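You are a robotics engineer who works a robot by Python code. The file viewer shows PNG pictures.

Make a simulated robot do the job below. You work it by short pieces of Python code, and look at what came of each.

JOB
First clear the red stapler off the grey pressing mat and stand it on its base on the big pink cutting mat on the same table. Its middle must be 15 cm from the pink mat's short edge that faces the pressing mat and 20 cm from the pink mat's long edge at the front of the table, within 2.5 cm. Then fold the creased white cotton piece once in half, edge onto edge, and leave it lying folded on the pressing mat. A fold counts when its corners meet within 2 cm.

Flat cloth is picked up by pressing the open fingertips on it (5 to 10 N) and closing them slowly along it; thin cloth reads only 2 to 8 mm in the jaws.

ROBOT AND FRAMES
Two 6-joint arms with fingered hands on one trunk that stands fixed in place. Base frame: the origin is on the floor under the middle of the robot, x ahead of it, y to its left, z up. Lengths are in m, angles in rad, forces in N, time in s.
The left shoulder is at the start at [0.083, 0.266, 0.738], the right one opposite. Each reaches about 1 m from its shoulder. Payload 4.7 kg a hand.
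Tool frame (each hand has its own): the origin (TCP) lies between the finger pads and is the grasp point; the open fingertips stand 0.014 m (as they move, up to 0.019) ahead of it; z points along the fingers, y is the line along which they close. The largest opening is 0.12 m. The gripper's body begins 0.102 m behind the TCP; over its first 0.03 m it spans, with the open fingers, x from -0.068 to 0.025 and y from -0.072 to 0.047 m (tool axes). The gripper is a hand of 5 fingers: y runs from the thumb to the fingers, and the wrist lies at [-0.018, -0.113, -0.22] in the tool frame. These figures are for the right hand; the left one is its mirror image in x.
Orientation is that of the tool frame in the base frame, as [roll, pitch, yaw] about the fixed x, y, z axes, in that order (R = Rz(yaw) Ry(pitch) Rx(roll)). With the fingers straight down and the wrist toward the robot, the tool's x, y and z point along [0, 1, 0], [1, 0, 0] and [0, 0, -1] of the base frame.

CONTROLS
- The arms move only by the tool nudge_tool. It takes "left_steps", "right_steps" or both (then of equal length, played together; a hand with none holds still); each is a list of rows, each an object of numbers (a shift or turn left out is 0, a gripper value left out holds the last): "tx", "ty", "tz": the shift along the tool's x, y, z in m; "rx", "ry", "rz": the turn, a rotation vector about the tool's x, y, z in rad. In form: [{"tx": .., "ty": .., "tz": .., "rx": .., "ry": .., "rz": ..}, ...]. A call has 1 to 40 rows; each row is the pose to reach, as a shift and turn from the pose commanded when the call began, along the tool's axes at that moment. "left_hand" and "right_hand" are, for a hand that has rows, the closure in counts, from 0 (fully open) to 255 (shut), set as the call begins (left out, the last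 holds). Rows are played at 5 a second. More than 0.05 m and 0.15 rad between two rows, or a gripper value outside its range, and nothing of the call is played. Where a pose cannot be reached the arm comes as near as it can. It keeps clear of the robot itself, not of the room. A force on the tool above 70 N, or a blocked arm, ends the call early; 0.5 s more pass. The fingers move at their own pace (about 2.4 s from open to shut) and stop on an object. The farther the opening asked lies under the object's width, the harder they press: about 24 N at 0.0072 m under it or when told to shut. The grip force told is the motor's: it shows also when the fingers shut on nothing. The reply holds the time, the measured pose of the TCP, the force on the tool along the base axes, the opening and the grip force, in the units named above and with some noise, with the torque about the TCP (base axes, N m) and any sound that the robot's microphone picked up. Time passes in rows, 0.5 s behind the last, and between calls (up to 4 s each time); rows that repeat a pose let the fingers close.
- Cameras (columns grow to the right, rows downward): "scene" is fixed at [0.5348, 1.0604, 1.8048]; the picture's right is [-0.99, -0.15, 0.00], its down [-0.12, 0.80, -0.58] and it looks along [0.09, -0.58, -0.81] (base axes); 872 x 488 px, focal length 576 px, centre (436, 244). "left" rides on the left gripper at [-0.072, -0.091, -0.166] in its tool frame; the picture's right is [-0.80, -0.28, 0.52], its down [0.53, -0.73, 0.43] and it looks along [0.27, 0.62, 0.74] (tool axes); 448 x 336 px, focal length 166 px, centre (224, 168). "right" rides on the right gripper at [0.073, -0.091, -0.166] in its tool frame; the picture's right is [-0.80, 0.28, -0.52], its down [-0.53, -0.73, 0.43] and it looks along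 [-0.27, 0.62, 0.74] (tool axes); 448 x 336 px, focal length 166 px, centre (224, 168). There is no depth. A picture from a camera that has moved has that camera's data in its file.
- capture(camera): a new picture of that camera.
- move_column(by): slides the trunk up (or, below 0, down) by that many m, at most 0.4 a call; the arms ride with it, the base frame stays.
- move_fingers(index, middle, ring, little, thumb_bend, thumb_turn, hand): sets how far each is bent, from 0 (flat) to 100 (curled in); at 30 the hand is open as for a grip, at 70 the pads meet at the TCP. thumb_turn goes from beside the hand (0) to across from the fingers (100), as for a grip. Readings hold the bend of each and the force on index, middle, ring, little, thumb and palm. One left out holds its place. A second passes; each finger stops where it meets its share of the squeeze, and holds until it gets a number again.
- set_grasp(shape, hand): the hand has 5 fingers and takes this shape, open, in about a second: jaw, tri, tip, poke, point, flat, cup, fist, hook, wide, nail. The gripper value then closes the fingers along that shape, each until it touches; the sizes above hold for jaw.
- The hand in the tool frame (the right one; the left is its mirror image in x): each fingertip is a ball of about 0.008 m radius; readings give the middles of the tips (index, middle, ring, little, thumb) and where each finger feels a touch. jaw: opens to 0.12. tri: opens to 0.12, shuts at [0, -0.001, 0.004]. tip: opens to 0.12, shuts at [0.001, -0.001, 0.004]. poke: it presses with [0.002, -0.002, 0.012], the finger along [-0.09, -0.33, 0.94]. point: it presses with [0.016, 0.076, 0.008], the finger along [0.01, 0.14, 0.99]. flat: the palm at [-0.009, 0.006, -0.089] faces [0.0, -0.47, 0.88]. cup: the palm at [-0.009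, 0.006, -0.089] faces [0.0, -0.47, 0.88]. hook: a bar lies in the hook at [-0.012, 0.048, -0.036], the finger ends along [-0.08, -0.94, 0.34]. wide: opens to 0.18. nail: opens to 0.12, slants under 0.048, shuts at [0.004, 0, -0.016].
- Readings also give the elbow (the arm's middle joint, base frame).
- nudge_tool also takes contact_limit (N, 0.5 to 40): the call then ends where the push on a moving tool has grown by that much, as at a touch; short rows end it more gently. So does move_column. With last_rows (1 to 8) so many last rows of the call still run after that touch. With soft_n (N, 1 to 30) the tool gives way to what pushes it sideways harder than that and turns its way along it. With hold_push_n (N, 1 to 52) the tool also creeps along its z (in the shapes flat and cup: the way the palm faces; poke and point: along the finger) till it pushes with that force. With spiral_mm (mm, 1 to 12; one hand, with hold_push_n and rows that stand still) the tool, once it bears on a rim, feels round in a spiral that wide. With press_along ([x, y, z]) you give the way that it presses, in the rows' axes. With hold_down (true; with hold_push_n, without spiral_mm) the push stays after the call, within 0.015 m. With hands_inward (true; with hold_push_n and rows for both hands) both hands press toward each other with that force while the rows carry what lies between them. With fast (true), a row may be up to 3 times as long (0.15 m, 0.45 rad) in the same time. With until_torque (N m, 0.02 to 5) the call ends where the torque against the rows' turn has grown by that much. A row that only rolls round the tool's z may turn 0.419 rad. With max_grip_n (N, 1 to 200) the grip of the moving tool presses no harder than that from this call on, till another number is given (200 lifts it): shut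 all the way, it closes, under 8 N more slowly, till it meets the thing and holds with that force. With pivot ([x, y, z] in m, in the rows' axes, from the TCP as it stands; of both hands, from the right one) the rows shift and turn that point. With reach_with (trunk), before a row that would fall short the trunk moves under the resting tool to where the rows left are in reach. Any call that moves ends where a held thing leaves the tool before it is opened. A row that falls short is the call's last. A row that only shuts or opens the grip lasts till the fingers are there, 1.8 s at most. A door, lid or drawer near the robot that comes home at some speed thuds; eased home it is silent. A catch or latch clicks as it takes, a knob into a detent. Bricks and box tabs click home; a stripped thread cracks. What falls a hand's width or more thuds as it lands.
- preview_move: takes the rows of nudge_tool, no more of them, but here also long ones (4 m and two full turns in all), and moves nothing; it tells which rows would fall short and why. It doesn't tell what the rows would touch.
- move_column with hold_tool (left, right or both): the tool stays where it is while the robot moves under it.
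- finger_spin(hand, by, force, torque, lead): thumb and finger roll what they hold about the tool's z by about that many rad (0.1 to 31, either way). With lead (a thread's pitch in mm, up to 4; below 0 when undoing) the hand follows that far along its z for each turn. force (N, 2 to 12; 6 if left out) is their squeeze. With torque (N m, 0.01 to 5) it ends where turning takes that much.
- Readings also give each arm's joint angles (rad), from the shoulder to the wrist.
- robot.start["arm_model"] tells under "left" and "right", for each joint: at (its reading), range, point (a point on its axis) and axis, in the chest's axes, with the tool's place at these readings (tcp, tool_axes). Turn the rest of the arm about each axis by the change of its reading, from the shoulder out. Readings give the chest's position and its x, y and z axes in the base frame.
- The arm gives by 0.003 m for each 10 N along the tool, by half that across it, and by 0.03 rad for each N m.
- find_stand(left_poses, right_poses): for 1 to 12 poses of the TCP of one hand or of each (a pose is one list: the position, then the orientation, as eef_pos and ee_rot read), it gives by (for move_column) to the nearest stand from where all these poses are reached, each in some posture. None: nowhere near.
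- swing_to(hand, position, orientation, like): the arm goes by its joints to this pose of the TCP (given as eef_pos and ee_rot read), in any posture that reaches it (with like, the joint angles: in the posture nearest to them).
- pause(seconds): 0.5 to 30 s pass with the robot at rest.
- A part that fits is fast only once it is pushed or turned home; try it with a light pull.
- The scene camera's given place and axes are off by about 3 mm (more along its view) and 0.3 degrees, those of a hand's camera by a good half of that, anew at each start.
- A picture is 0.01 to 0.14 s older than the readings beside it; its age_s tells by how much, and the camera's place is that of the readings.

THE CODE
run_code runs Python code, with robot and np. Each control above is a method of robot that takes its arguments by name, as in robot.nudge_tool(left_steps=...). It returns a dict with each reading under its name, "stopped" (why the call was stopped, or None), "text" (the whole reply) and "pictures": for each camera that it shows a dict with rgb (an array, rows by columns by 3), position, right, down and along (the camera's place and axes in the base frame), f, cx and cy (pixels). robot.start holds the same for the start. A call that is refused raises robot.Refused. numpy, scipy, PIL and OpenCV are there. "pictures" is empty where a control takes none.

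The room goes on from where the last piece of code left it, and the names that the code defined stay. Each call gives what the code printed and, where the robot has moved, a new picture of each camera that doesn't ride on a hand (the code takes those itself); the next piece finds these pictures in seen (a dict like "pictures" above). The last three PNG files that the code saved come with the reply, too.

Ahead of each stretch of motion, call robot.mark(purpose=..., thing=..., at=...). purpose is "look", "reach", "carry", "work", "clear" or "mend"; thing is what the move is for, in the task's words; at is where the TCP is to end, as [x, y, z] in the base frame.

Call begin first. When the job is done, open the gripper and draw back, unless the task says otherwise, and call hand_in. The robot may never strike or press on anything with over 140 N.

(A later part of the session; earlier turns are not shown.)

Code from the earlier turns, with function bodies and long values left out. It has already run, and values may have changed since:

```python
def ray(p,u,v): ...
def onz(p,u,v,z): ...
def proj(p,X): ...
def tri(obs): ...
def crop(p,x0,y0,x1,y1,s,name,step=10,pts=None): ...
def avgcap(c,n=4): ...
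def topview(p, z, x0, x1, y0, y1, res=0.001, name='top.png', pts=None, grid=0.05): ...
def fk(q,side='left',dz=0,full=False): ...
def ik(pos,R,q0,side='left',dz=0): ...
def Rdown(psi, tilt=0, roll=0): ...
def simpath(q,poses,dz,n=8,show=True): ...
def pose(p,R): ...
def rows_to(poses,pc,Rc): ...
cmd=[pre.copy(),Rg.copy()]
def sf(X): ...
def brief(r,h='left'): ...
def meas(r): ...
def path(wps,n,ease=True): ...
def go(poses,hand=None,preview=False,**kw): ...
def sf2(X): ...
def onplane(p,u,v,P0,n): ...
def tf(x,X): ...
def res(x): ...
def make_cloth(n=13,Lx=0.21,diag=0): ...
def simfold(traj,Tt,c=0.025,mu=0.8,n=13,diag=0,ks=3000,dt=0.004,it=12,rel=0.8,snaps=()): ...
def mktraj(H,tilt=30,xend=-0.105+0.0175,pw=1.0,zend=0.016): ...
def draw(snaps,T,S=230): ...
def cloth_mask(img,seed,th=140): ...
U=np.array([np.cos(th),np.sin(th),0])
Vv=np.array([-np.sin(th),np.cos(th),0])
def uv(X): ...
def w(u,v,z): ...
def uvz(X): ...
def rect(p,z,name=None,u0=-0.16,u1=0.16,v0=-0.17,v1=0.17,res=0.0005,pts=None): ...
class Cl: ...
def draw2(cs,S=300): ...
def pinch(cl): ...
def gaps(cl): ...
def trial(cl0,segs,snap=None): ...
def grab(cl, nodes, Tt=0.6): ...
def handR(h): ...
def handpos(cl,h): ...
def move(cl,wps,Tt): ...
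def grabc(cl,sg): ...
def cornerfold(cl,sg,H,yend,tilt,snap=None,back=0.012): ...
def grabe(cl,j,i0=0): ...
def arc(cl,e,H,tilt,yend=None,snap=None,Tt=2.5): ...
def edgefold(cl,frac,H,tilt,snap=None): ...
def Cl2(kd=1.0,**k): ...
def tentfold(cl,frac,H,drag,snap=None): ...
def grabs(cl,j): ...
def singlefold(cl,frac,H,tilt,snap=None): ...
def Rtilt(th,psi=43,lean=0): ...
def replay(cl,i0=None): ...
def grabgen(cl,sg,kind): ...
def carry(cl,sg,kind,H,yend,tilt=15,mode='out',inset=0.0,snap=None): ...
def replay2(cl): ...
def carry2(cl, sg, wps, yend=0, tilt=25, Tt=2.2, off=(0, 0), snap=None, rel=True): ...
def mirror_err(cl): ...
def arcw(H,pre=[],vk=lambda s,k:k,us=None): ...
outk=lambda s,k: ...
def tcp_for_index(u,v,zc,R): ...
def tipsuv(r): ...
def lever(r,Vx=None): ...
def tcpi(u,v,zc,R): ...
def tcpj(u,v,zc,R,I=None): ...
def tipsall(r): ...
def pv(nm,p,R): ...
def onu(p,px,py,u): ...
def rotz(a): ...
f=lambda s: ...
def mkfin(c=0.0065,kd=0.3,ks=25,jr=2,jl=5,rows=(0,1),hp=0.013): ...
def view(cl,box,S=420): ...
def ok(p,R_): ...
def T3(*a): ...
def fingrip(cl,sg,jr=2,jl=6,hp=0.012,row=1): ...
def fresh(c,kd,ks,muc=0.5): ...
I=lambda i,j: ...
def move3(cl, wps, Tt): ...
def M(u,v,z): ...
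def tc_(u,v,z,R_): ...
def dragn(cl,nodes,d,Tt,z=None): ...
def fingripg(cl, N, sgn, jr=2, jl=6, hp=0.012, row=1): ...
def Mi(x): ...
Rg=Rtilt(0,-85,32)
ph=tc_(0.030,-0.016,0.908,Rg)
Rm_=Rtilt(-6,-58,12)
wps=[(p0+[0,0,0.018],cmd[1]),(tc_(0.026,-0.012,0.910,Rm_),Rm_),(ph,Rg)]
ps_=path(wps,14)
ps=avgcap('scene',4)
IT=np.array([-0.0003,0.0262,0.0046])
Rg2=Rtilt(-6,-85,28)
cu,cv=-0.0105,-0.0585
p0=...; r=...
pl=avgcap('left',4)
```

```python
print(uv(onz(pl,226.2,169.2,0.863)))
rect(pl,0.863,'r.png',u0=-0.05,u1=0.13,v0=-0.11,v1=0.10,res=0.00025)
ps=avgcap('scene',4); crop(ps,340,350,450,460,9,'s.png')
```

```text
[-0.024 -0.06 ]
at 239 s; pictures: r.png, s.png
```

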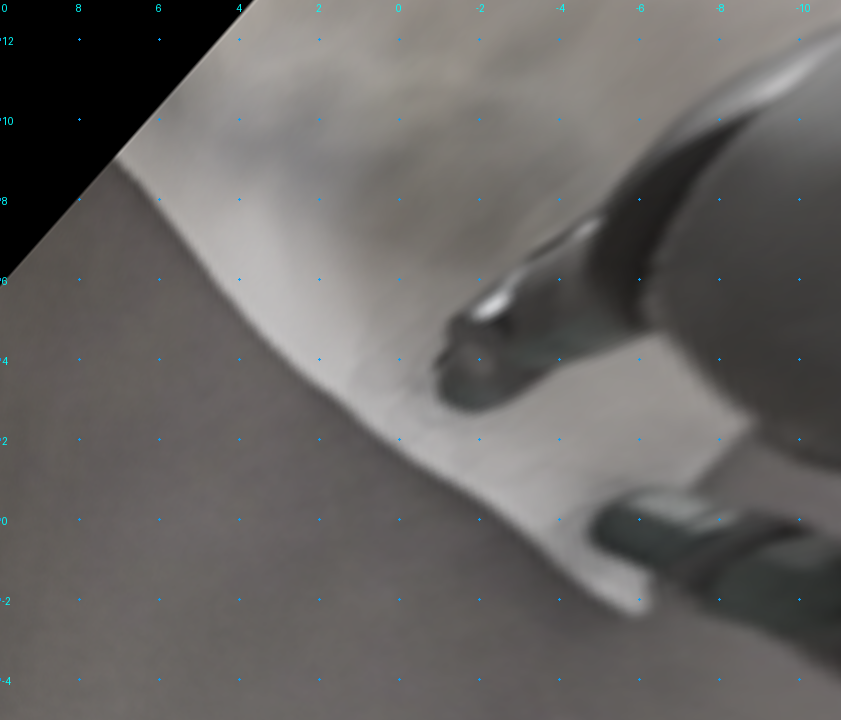

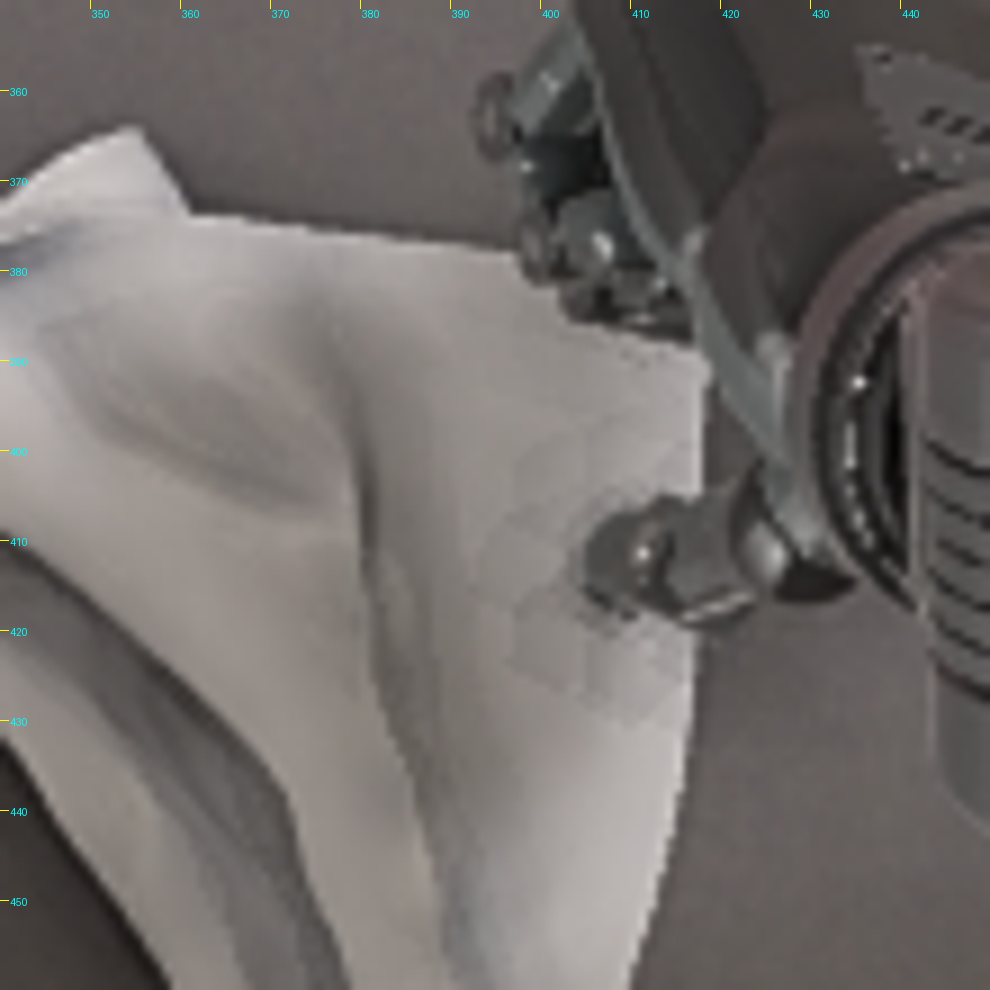

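```python
R6=Rtilt(-10,-50,0); IT=np.array([0.0,0.026,0.0046])
cu,cv=-0.0115,-0.057
print(ok(tcpj(cu,cv,0.872,R6,IT),R6),ok(tcpj(cu+0.0365,cv+0.0335,0.872,R6,IT),R6))
robot.mark(purpose='mend',thing='white cotton piece: second near corner, finger slid',at=[float(x) for x in tcpj(cu,cv,0.872,R6,IT)])
cmd[0],cmd[1]=meas(r)
Rm_=Rtilt(-8,-68,15)
ps_=path([(cmd[0]+[0,0,0.008],cmd[1]),(tcpj(-0.007,-0.053,0.886,Rm_,IT),Rm_),(tcpj(cu,cv,0.882,R6,IT),R6)],12)
go(ps_,preview=True)
r=go(ps_)
r=go([(tcpj(cu,cv,z,R6,IT),R6) for z in [0.879,0.877,0.875,0.873,0.871,0.869,0.867,0.865]],contact_limit=4)
brief(r); print(tipsall(r))
pl=avgcap('left',4); crop(pl,190,140,290,240,9,'l.png')
```

```text
OK  OK 
every row is in reach
left fingertips at the last pose, as now bent (base frame): [[0.627, 0.677, 0.879], [0.623, 0.698, 0.944], [0.637, 0.712, 0.955], [0.647, 0.722, 0.963], [0.593, 0.717, 0.889]]
t 243.2 stopped stopped in row 6 (left hand): the force on the tool changed by as much as was asked; the commanded pose now lies on the row's line, as far along as the tool got
   eef_pos [0.6103, 0.6962, 0.8822]
   ee_rot [-2.962, -0.003, 0.699]
   ft_force [0.1, 0.5, 2.3]
   wrist_torque [-0.03, -0.01, 0.02]
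   opening 0.0362
   finger_force 0.1
   bend [58.0, 93.0, 95.0, 96.0, 58.0, 100.0]
   finger forces [1.4, 0.0, 0.0, 0.1, 0.0, 0.0]
   fingertips [[-0.0003, 0.026, 0.0038], [0.0117, -0.0043, -0.0559], [0.0296, -0.0082, -0.0664], [0.0438, -0.0108, -0.0738], [-0.0002, -0.026, 0.004]]
   joint angles [0.66, 1.131, 0.0, 0.993, 1.367, -1.714, -1.112]
  > left_touch: [[-0.0042, 0.0283, 0.0147], -, -, -, -]
  > left joints allow a turn about the tool's z of: [0.524, -2.094]
  > stopped in row 6 (left hand): the force on the tool changed by as much as was asked; the commanded pose now lies on the row's line, as far along as the tool got
[[-0.013 -0.056  0.874]
 [-0.    -0.038  0.938]
 [ 0.018 -0.037  0.949]
 [ 0.032 -0.036  0.957]
 [-0.01  -0.005  0.883]]
at 243 s; pictures: scene, l.png
```

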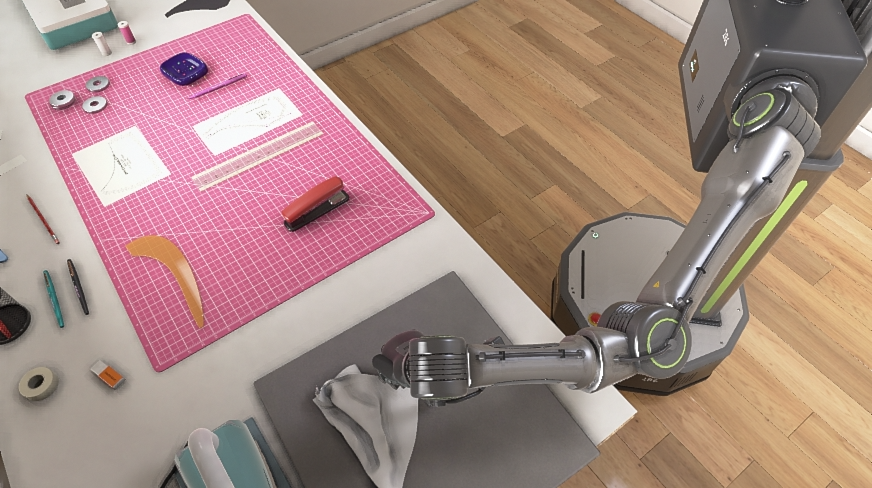

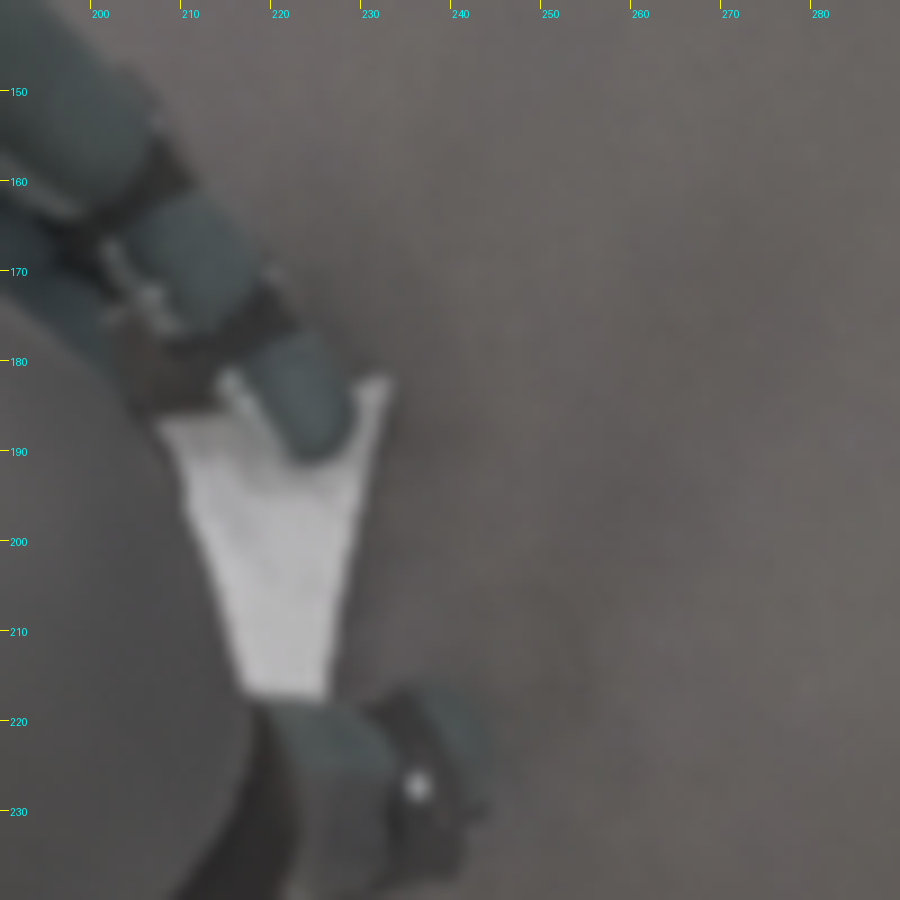

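```python
p0=cmd[0].copy(); R_=cmd[1]
d2=w(0.0365,0.0315,0)-w(0,0,0)
robot.mark(purpose='work',thing='white cotton piece: push up a pleat at the second corner',at=[float(x) for x in p0+d2])
r=go([(p0,R_)]*3+path([(p0+d2,R_)],16),hold_push_n=5,hold_down=True)
brief(r); print(tipsall(r))
ps=avgcap('scene',4); pl=avgcap('left',4); pl_b=pl
crop(pl,180,150,270,270,9,'l.png')
rect(pl,0.863,'r.png',u0=-0.05,u1=0.15,v0=-0.11,v1=0.12,res=0.00025)
```

```text
t 247.4 stopped None
   eef_pos [0.6156, 0.7442, 0.8821]
   ee_rot [-2.964, -0.001, 0.699]
   ft_force [0.2, -1.7, 4.9]
   wrist_torque [-0.13, -0.08, -0.01]
   opening 0.0324
   finger_force 0.1
   bend [57.0, 93.0, 95.0, 96.0, 58.0, 100.0]
   finger forces [4.4, 0.0, 0.1, 0.0, 0.0, 0.0]
   fingertips [[-0.0003, 0.0257, 0.0046], [0.0117, -0.0043, -0.0559], [0.0296, -0.0082, -0.0664], [0.0438, -0.0108, -0.0738], [-0.0002, -0.026, 0.004]]
   joint angles [0.806, 1.122, 0.0, 0.681, 1.257, -1.733, -1.34]
  > left_touch: [[-0.0039, 0.0285, 0.0145], -, -, -, -]
  > left joints allow a turn about the tool's z of: [0.175, -2.443]
[[ 0.024 -0.025  0.873]
 [ 0.037 -0.006  0.938]
 [ 0.055 -0.005  0.949]
 [ 0.069 -0.005  0.957]
 [ 0.026  0.026  0.883]]
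at 247 s; pictures: scene, l.png, r.png
```

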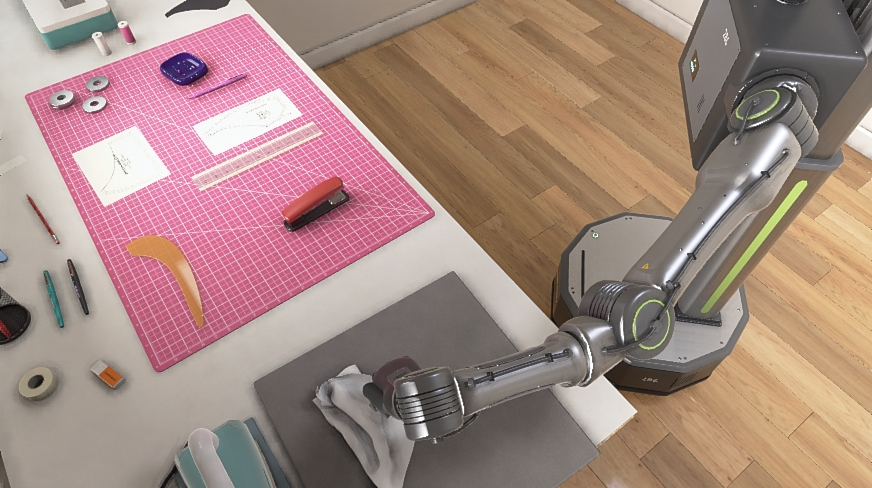

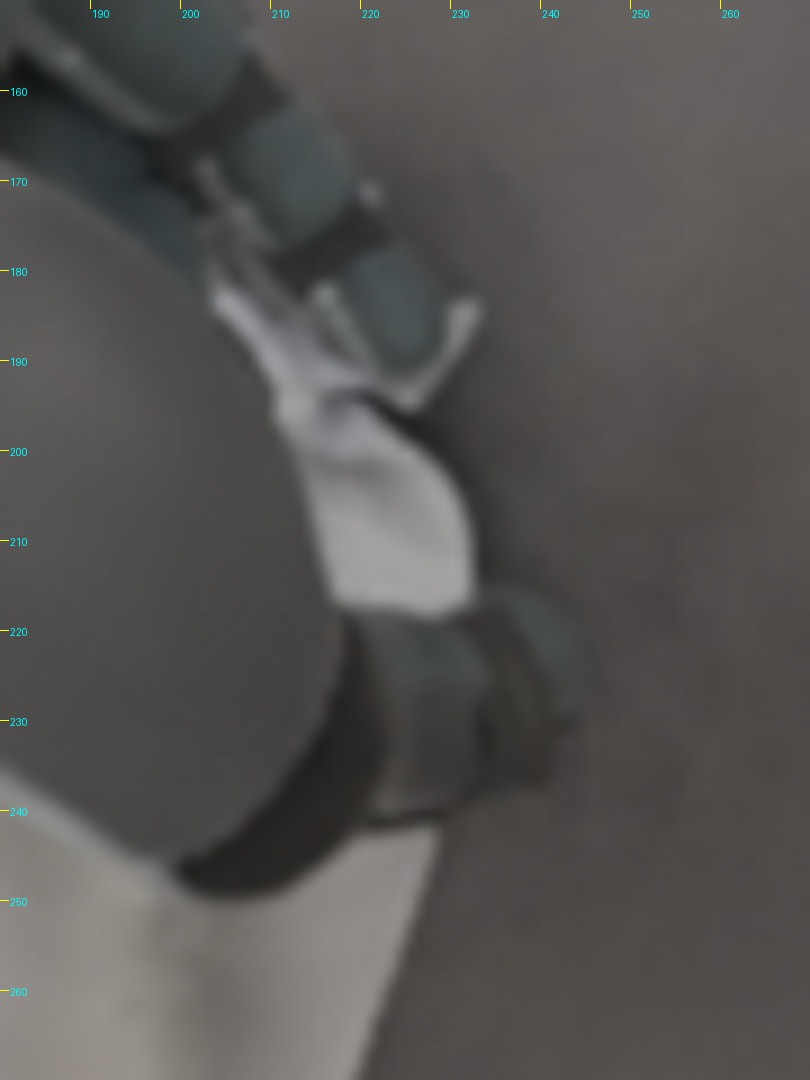

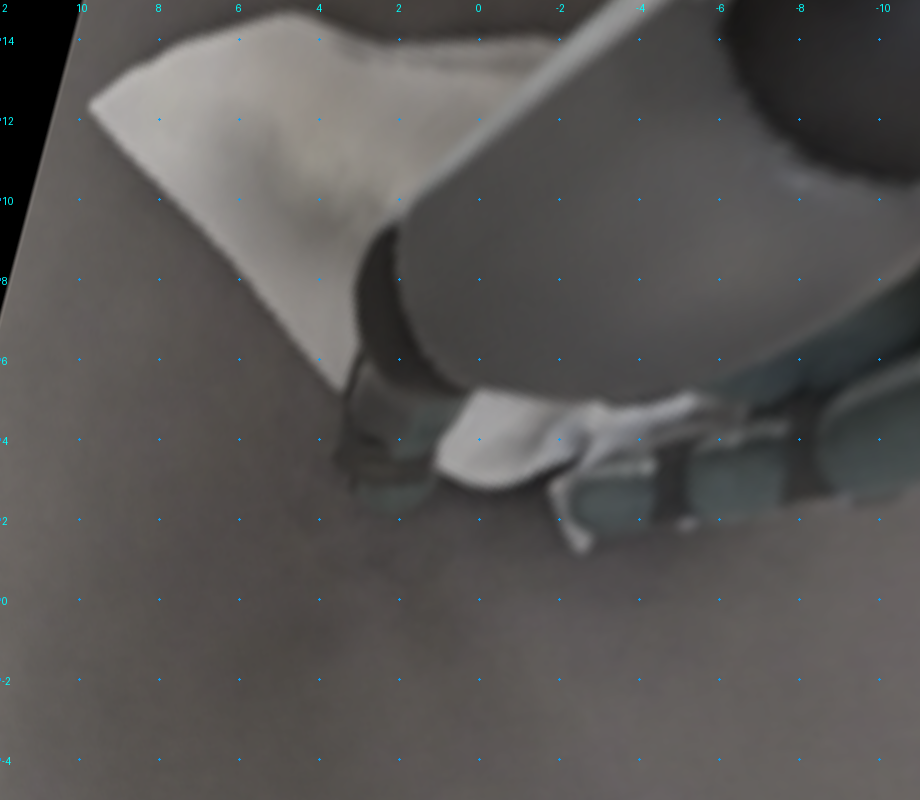

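```python
cmd[0],cmd[1]=meas(r)
IT=np.array([-0.0003,0.0259,0.0044])
ic=cmd[0]+cmd[1]@IT; print(uvz(ic))
N=12; ps_=[]
for x in np.linspace(0,1,N+1)[1:]:
    s=0.25*x+0.75*(0.5-0.5*np.cos(np.pi*x))
    R_=Rtilt(-10+4*s*s,-50-36*s,25*min(1,s*1.15))
    ps_.append((ic-R_@IT,R_))
go(ps_,preview=True)
robot.mark(purpose='reach',thing='white cotton piece: pleat at the second corner',at=[float(x) for x in ps_[-1][0]])
r=go(ps_,hold_push_n=4,hold_down=True)
brief(r); print(tipsall(r))
ps=avgcap('scene',4); pl=avgcap('left',4); pl_c=pl
crop(ps,340,350,450,460,9,'s.png')
crop(pl,180,150,280,260,9,'l.png')
```

```text
[ 0.024 -0.025  0.873]
every row is in reach
left fingertips at the last pose, as now bent (base frame): [[0.631, 0.725, 0.87], [0.614, 0.747, 0.933], [0.627, 0.75, 0.951], [0.636, 0.751, 0.964], [0.627, 0.778, 0.877]]
t 250.4 stopped None
   eef_pos [0.6268, 0.7501, 0.8803]
   ee_rot [-3.02, -0.429, 0.024]
   ft_force [1.5, -0.1, 2.6]
   wrist_torque [-0.04, -0.04, 0.05]
   opening 0.035
   finger_force 0.0
   bend [57.0, 93.0, 95.0, 96.0, 58.0, 100.0]
   finger forces [2.2, 0.0, 0.0, 0.0, 0.1, 0.1]
   fingertips [[0.0003, 0.0269, 0.0053], [0.0117, -0.0043, -0.0559], [0.0296, -0.0082, -0.0664], [0.0438, -0.0108, -0.0738], [-0.0002, -0.026, 0.004]]
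   joint angles [0.684, 1.173, 0.0, 0.733, 1.557, -1.695, -2.121]
  > left_touch: [[-0.0035, 0.0286, 0.0145], -, -, -, -]
  > left joints allow a turn about the tool's z of: [0.873, -1.396]
[[ 0.023 -0.025  0.873]
 [ 0.026  0.003  0.936]
 [ 0.037 -0.003  0.953]
 [ 0.045 -0.008  0.966]
 [ 0.055  0.016  0.879]]
at 250 s; pictures: scene, s.png, l.png
```

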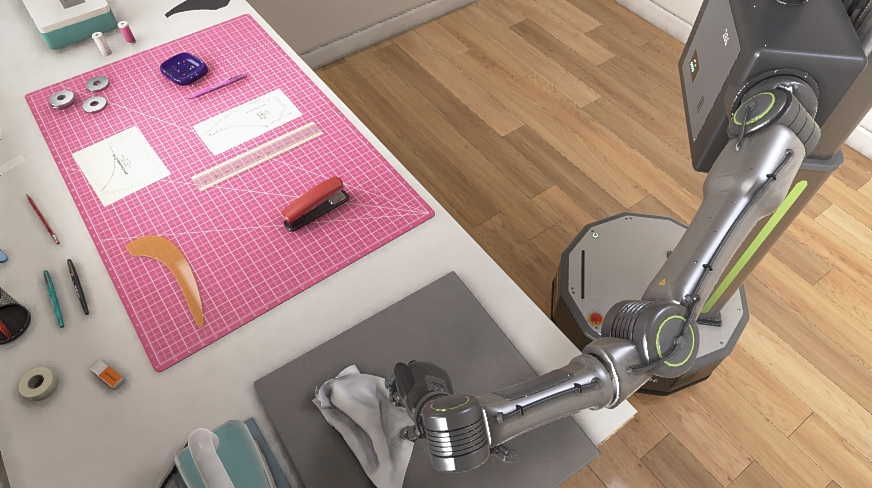

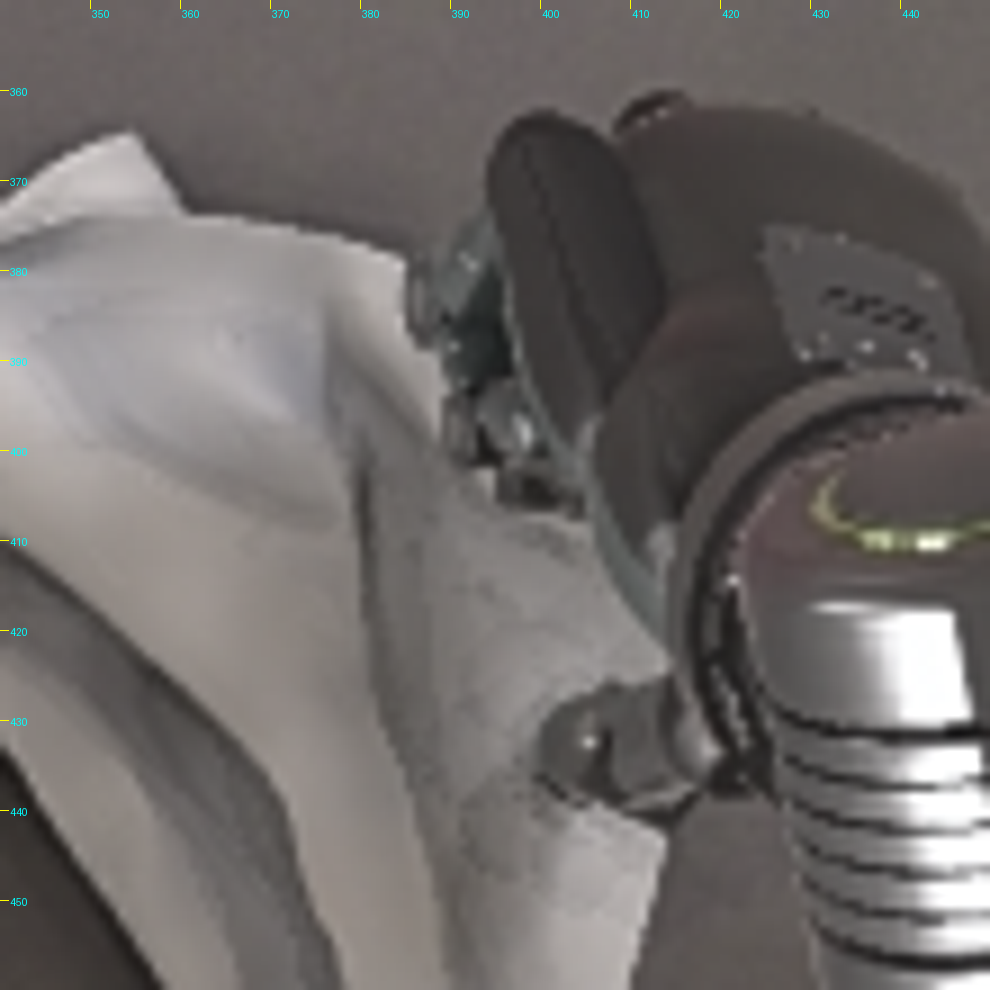

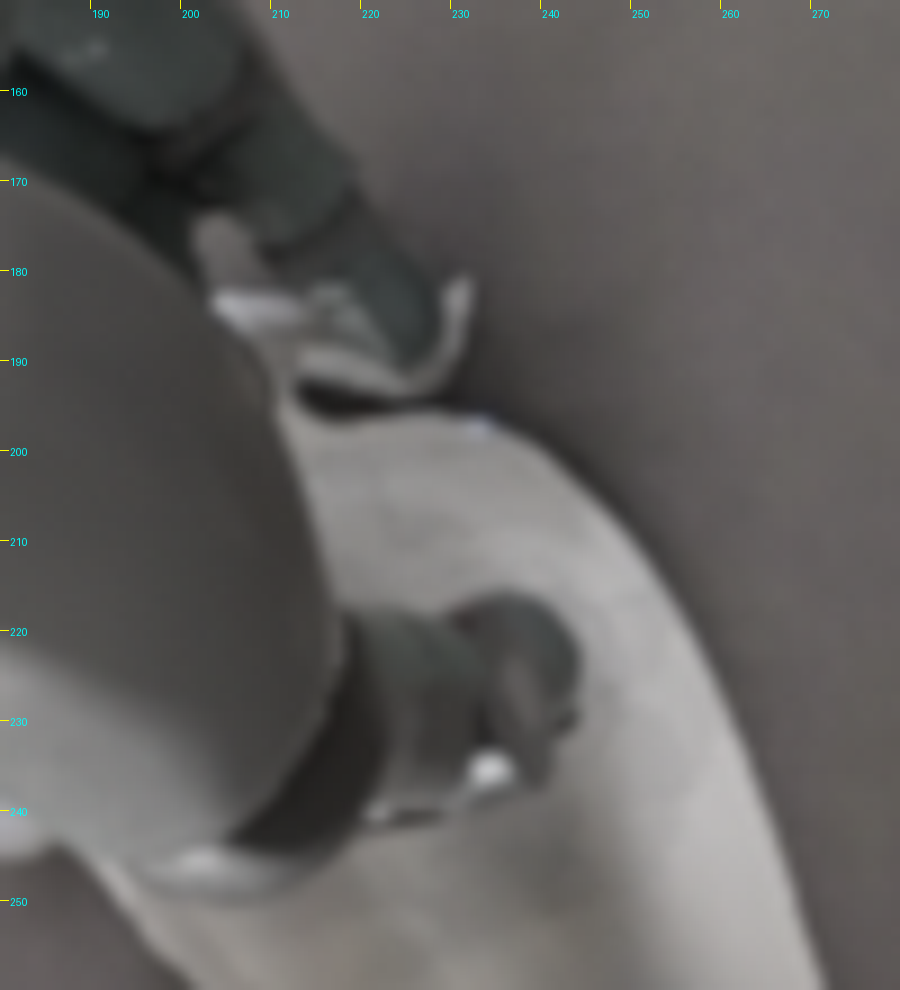

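```python
print('crest hem',T3((pl_b,217,193),(pl_c,212,191.5)))
print('foot near wall',T3((pl_b,225.5,195.5),(pl_c,226,193.5)))
print('tip',T3((pl_b,232.5,183.5),(pl_c,231.5,181)))
for px in [(228,195.5),(236,198),(245,205),(255,217)]: print(px,uv(onz(pl_c,*px,0.864)))
# epipolar check of the far wall's hem
def epi(pa,px,pb,zs): return [np.round(proj(pb,onz(pa,*px,z)),1) for z in zs]
for px in [(220,196.5),(228,195.5),(236,198)]: print(px,epi(pl_c,px,pl_b,[0.863,0.868,0.873,0.878,0.883]))
pm,Rm=meas(r)
X=T3((pl_b,217,193),(pl_c,212,191.5))[0]; print('crest in tool',Rm.T@(w(*X)-pm))
crop(pl_b,200,170,250,220,18,'lb.png'); crop(pl_c,200,170,250,220,18,'lc.png')
```

```text
crest hem (array([ 0.025, -0.012,  0.898]), array([[-0.4,  0.2],
       [ 0.2, -0.4]]))
foot near wall (array([ 0.027, -0.013,  0.875]), array([[-1.2,  0.6],
       [ 0.6, -1.3]]))
tip (array([ 0.015, -0.03 ,  0.855]), array([[-0.2,  0.1],
       [ 0.1, -0.2]]))
(228, 195.5) [ 0.034 -0.022]
(236, 198) [ 0.032 -0.006]
(245, 205) [0.035 0.011]
(255, 217) [0.043 0.028]
(220, 196.5) [array([212.9, 186.9]), array([213.8, 189.1]), array([214.8, 191.4]), array([215.9, 193.9]), array([217.1, 196.6])]
(228, 195.5) [array([221.1, 194.2]), array([222.1, 196.4]), array([223.1, 198.9]), array([224.2, 201.5]), array([225.4, 204.3])]
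(236, 198) [array([226.8, 203.7]), array([227.8, 206. ]), array([228.9, 208.5]), array([230. , 211.2]), array([231.2, 214. ])]
crest in tool [ 0.004  0.013 -0.019]
at 250 s; pictures: lb.png, lc.png
```

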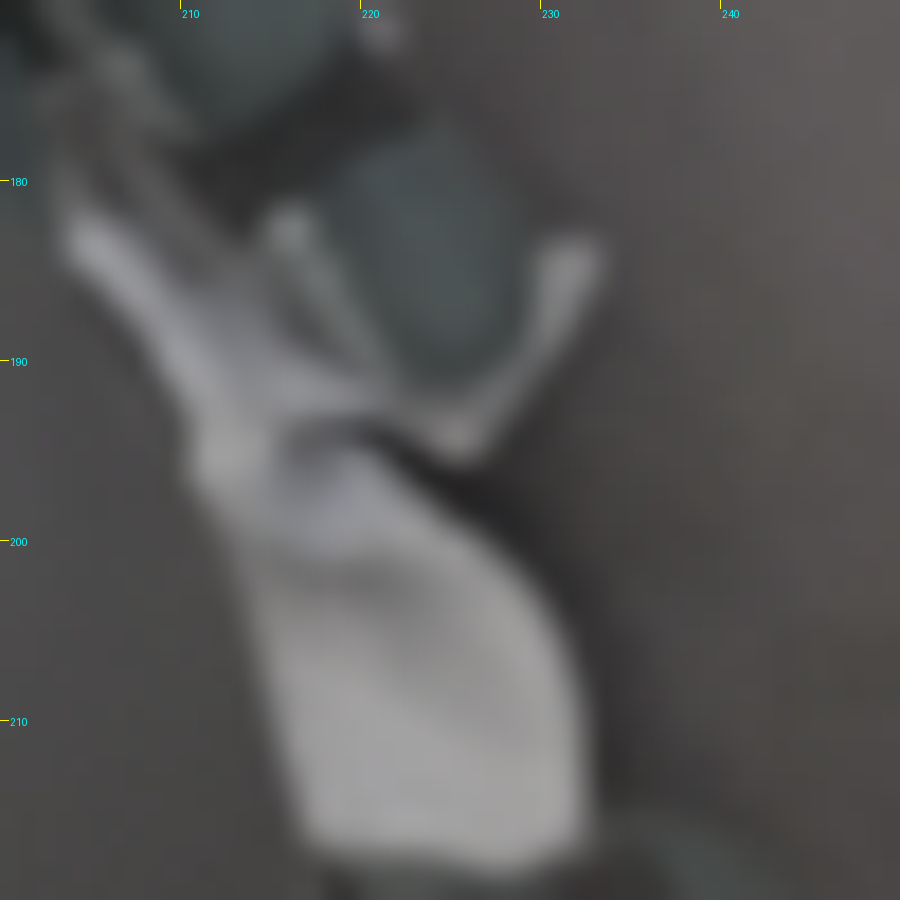

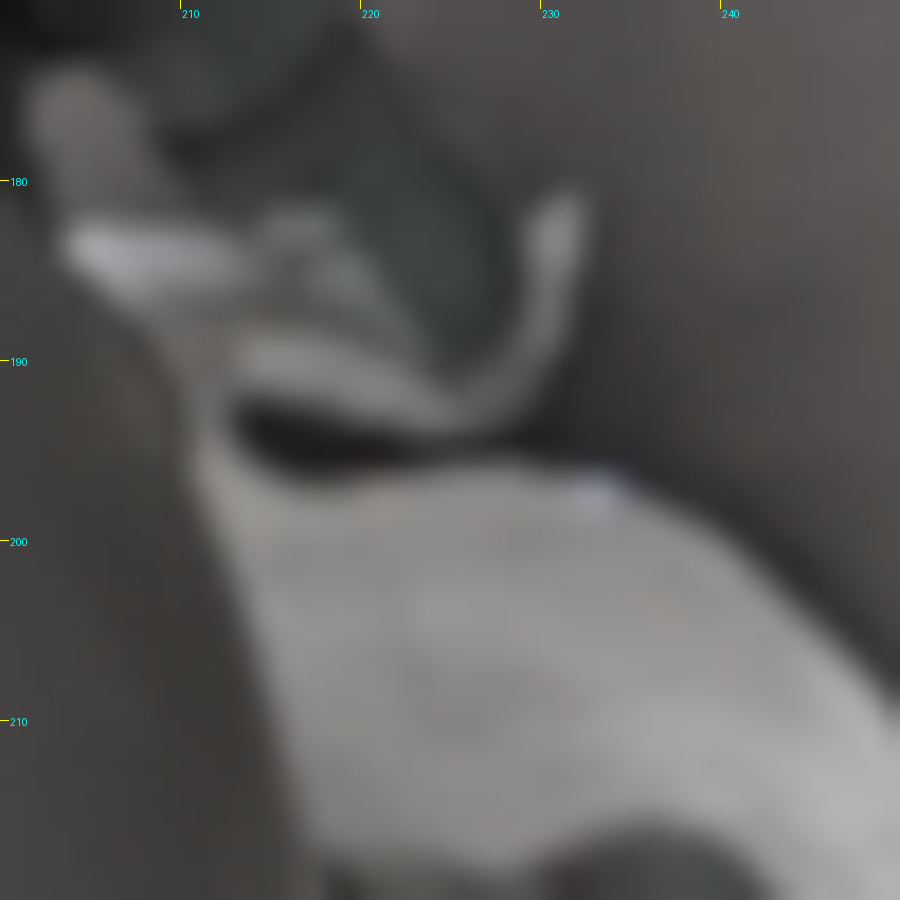

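```python
pm,Rm=meas(r)
def tp(p,x): return proj(p,pm+Rm@np.array(x))
P=[(0,0.026,0.0045),(0,0.018,0.0045),(0.005,0.018,0.0045),(0.01,0.018,0.0045),(0,0.018,-0.003),(0,0.018,-0.01),(0,0.014,0.0045),(0,0.010,0.0045)]
for x in P: print(x,np.round(tp(pl_c,x),1), np.round(uvz(pm+Rm@np.array(x)),4))
crop(pl_c,200,170,250,220,18,'lc.png',pts=[tp(pl_c,x) for x in P])
# hem of the near wall on the plane y=0.017, and of the far wall on the plane y=0.011 (tool axes)
def ontool(p,px,py,y):
    o,d=ray(p,px,py); o=Rm.T@(o-pm); d=Rm.T@d; return np.round(o+d*(y-o[1])/d[1],4)
for px in [(225,192),(220,189.5),(215,188),(212,188)]: print('near',px,ontool(pl_c,*px,0.017))
for px in [(236,198),(228,195.5),(220,196.5),(215,196)]: print('far',px,[ontool(pl_c,*px,y) for y in (0.012,0.008,0.004)])
```

```text
(0, 0.026, 0.0045) [222.6 187.2] [ 0.023 -0.024  0.873]
(0, 0.018, 0.0045) [224.4 192.3] [ 0.028 -0.018  0.874]
(0.005, 0.018, 0.0045) [221.2 194.2] [ 0.032 -0.021  0.876]
(0.01, 0.018, 0.0045) [218.1 196.1] [ 0.035 -0.024  0.878]
(0, 0.018, -0.003) [221.2 190.4] [ 0.025 -0.017  0.881]
(0, 0.018, -0.01) [218.  188.5] [ 0.022 -0.016  0.887]
(0, 0.014, 0.0045) [225.2 194.9] [ 0.031 -0.015  0.875]
(0, 0.01, 0.0045) [226.2 197.6] [ 0.033 -0.012  0.875]
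near (225, 192) [-0.002  0.017  0.003]
near (220, 189.5) [-0.001  0.017 -0.007]
near (215, 188) [ 0.001  0.017 -0.015]
near (212, 188) [ 0.003  0.017 -0.019]
far (236, 198) [array([-0.006,  0.012,  0.022]), array([-0.008,  0.008,  0.014]), array([-0.011,  0.004,  0.007])]
far (228, 195.5) [array([-0.003,  0.012,  0.006]), array([-0.005,  0.008, -0.001]), array([-0.008,  0.004, -0.007])]
far (220, 196.5) [array([ 0.005,  0.012, -0.002]), array([ 0.002,  0.008, -0.008]), array([-0.001,  0.004, -0.015])]
far (215, 196) [array([ 0.007,  0.012, -0.009]), array([ 0.004,  0.008, -0.015]), array([ 0.001,  0.004, -0.021])]
at 250 s; pictures: lc.png
```

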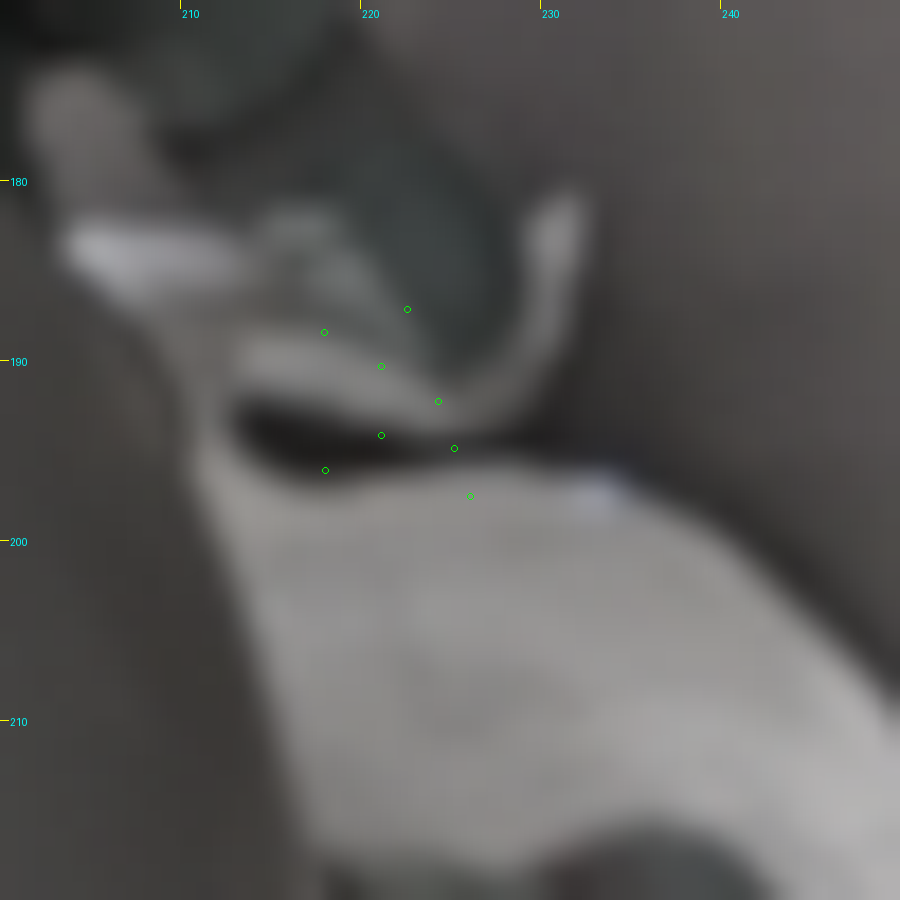

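```python
for p,nm,pts in ((pl_c,'c',[(214,183.5),(209,182.5),(204,182)]),(pl_b,'b',[(215,187),(209,183),(204,180.5)])):
    for px in pts: print(nm,px,[np.round(uv(onz(p,*px,z)),3) for z in (0.864,0.872,0.88)])
print([np.round(uv(onz(ps,*px,0.865)),3) for px in [(361,373.5),(375,375),(385,379)]])
print('x axis',np.round([Rm[:,0]@U,Rm[:,0]@Vv],2),'y axis',np.round([Rm[:,1]@U,Rm[:,1]@Vv],2))
rect(pl_c,0.864,'r.png',u0=-0.02,u1=0.10,v0=-0.11,v1=0.05,res=0.00016)
```

```text
c (214, 183.5) [array([ 0.026, -0.057]), array([ 0.024, -0.046]), array([ 0.021, -0.035])]
c (209, 182.5) [array([ 0.028, -0.071]), array([ 0.025, -0.059]), array([ 0.023, -0.047])]
c (204, 182) [array([ 0.03 , -0.085]), array([ 0.028, -0.073]), array([ 0.025, -0.06 ])]
b (215, 187) [array([ 0.037, -0.037]), array([ 0.034, -0.033]), array([ 0.031, -0.029])]
b (209, 183) [array([ 0.043, -0.048]), array([ 0.04 , -0.043]), array([ 0.036, -0.039])]
b (204, 180.5) [array([ 0.049, -0.056]), array([ 0.045, -0.051]), array([ 0.041, -0.046])]
[array([ 0.064, -0.118]), array([ 0.045, -0.102]), array([ 0.035, -0.086])]
x axis [ 0.68 -0.6 ] y axis [-0.62 -0.78]
at 250 s; pictures: r.png
```

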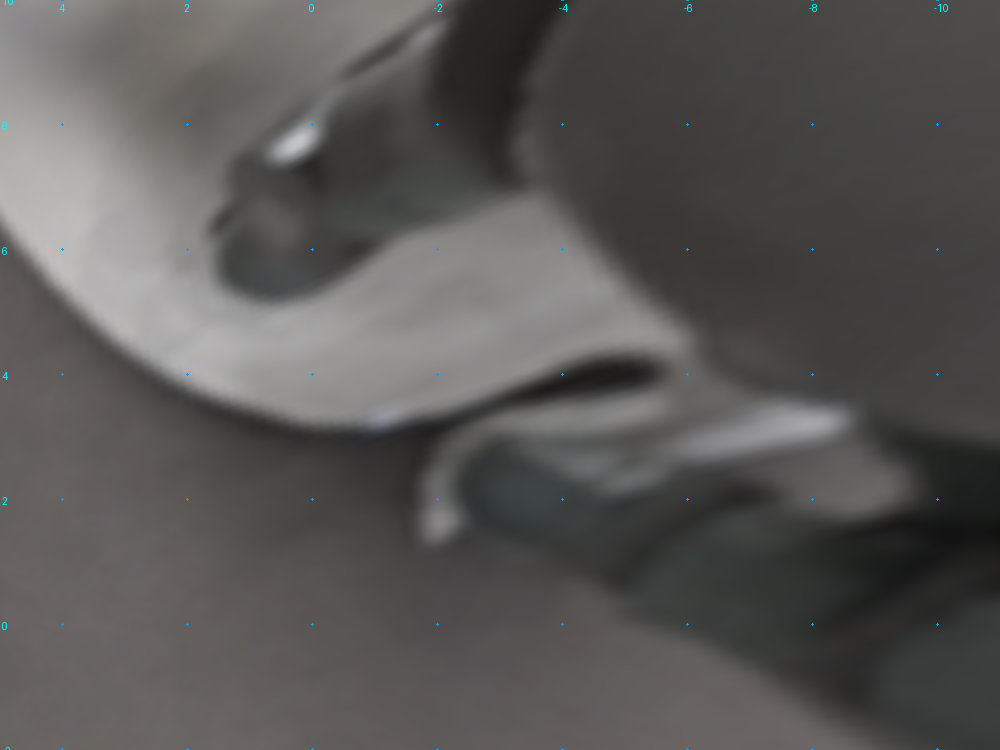

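```python
cmd[0],cmd[1]=meas(r)
ic=cmd[0]+cmd[1]@IT
d=w(0.0065,-0.0095,0)-w(0,0,0)
N=7; ps_=[]
for x in np.linspace(0,1,N+1)[1:]:
    s=0.25*x+0.75*(0.5-0.5*np.cos(np.pi*x))
    R_=Rtilt(-6.5,-86-7*s,25+6*min(1,2*s))
    ps_.append((ic+d*s-R_@IT,R_))
go(ps_,preview=True)
robot.mark(purpose='reach',thing='white cotton piece: pleat at the second corner',at=[float(x) for x in ps_[-1][0]])
r=go(ps_,hold_push_n=3.5,hold_down=True)
brief(r); print(tipsall(r))
ps=avgcap('scene',4); pl=avgcap('left',4); pl_d=pl
pm,Rm=meas(r)
crop(ps,340,350,450,460,9,'s.png')
crop(pl,195,165,255,225,15,'l.png',pts=[tp(pl,x) for x in P])
```

```text
every row is in reach
left fingertips at the last pose, as now bent (base frame): [[0.642, 0.721, 0.872], [0.622, 0.747, 0.933], [0.633, 0.748, 0.952], [0.641, 0.748, 0.966], [0.645, 0.775, 0.879]]
t 252.3 stopped None
   eef_pos [0.6415, 0.7486, 0.8792]
   ee_rot [-3.014, -0.538, -0.122]
   ft_force [-0.3, -0.2, 1.6]
   wrist_torque [-0.07, -0.06, 0.03]
   opening 0.0356
   finger_force 0.1
   bend [57.0, 93.0, 95.0, 96.0, 58.0, 100.0]
   finger forces [2.2, 0.0, 0.0, 0.0, 0.0, 0.0]
   fingertips [[-0.0001, 0.0255, 0.0049], [0.0117, -0.0043, -0.0559], [0.0296, -0.0082, -0.0664], [0.0438, -0.0108, -0.0738], [-0.0002, -0.026, 0.004]]
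   joint angles [0.74, 1.155, 0.0, 0.616, 1.569, -1.721, -2.356]
  > left_touch: [[-0.0038, 0.0288, 0.0151], -, -, -, -]
  > left joints allow a turn about the tool's z of: [0.698, -1.571]
[[ 0.031 -0.034  0.872]
 [ 0.033 -0.002  0.933]
 [ 0.041 -0.008  0.952]
 [ 0.048 -0.013  0.966]
 [ 0.068  0.002  0.879]]
at 252 s; pictures: scene, s.png, l.png
```

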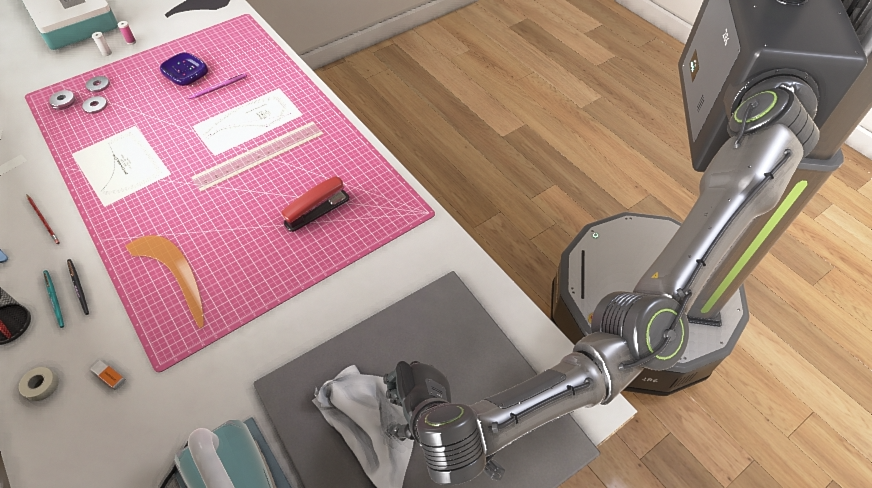

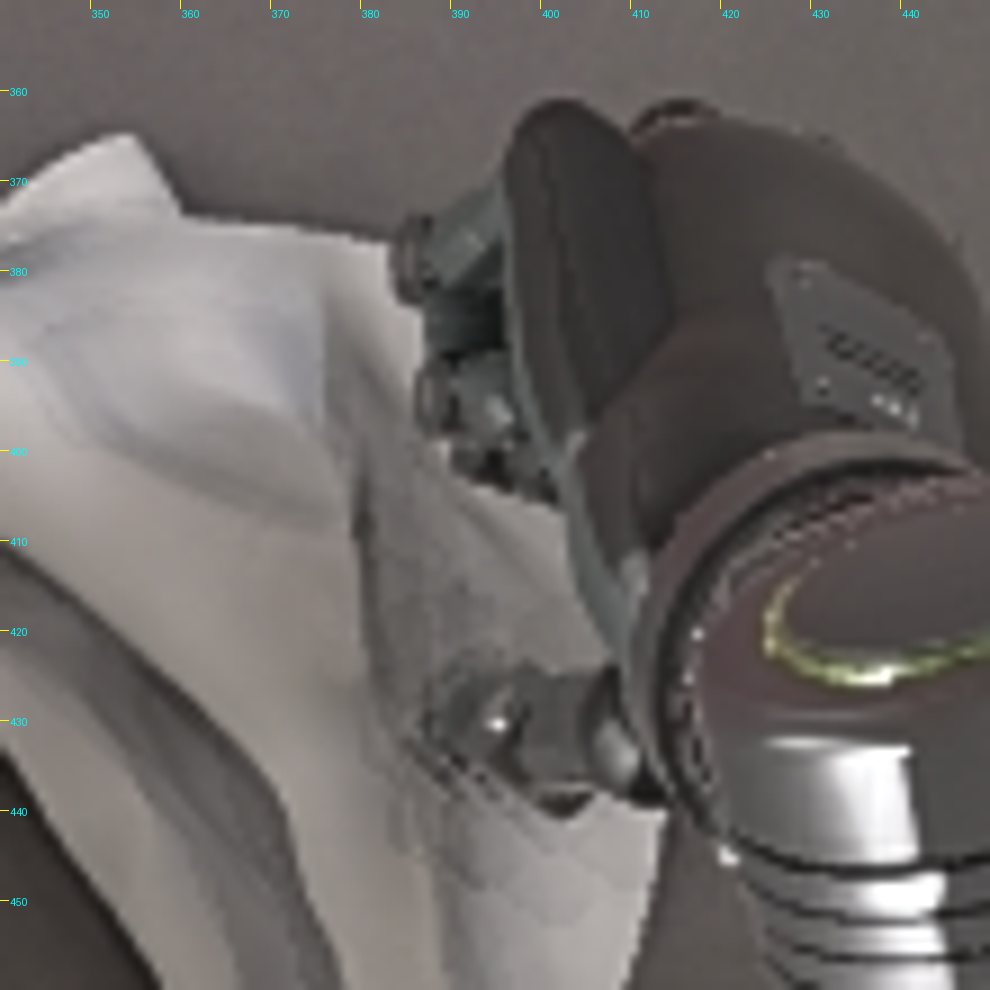

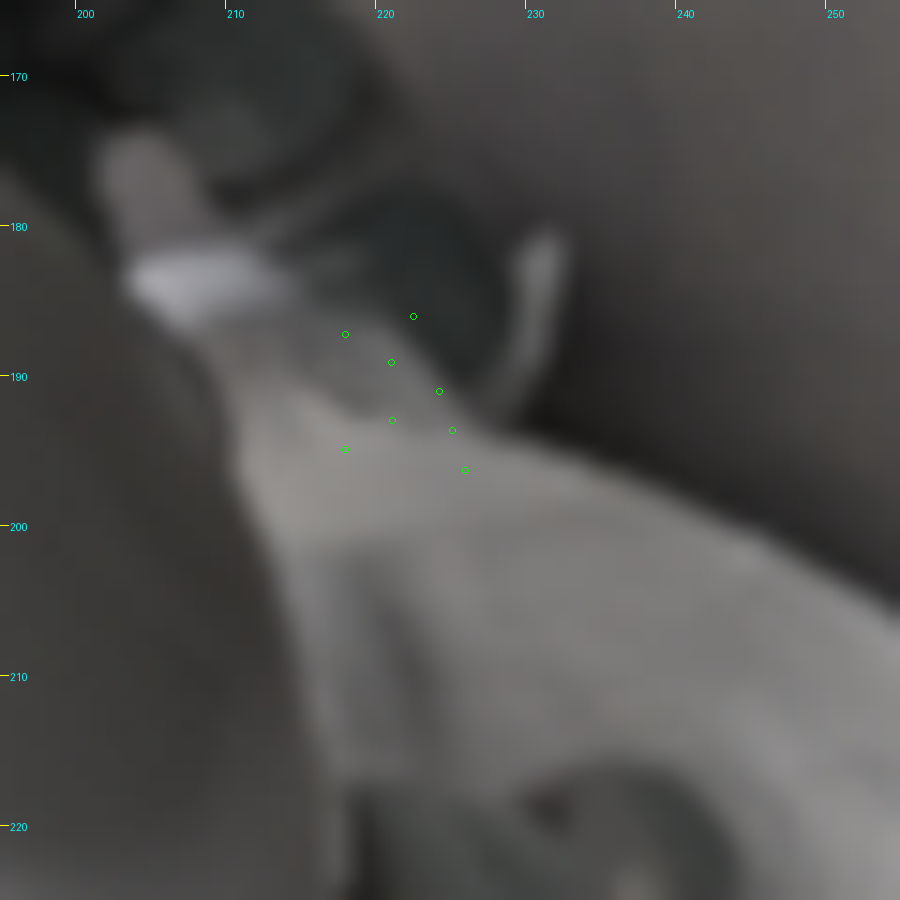

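```python
cmd[0],cmd[1]=meas(r)
p0=cmd[0].copy(); R_=cmd[1]
d=R_[:,1]*0.016
robot.mark(purpose='work',thing='white cotton piece: pinch the second corner',at=[float(x) for x in p0+d])
r=go([(p0+d*s,R_) for s in (0.2,0.42,0.64,0.85,1,1,1,1,1)],hand=255,max_grip_n=4,hold_push_n=2.5)
brief(r); print(tipsall(r))
ps=avgcap('scene',4); pl=avgcap('left',4)
pm,Rm=meas(r)
crop(ps,340,350,450,460,9,'s.png')
crop(pl,195,165,265,235,13,'l.png',pts=[tp(pl,(0,-0.001,0.0045))])
```

```text
t 254.8 stopped None
   eef_pos [0.6398, 0.7325, 0.8775]
   ee_rot [-3.012, -0.536, -0.12]
   ft_force [0.6, 1.6, 1.8]
   wrist_torque [0.01, 0.0, 0.04]
   opening 0.0001
   finger_force 4.2
   bend [67.0, 98.0, 99.0, 100.0, 70.0, 100.0]
   finger forces [2.8, 0.0, 0.1, 0.0, 0.1, 0.1]
   fingertips [[-0.002, 0.0054, 0.0057], [0.0114, -0.0032, -0.0641], [0.0297, -0.0081, -0.0737], [0.043, -0.0091, -0.0786], [-0.0002, -0.0096, 0.0051]]
   joint angles [0.667, 1.159, 0.0, 0.747, 1.625, -1.686, -2.271]
  > left_touch: [[-0.0051, 0.0104, 0.0134], -, -, -, -]
  > left joints allow a turn about the tool's z of: [0.873, -1.396]
[[ 0.033 -0.029  0.871]
 [ 0.016 -0.011  0.938]
 [ 0.026 -0.017  0.956]
 [ 0.032 -0.023  0.967]
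 [ 0.044 -0.02   0.874]]
at 255 s; pictures: scene, s.png, l.png
```

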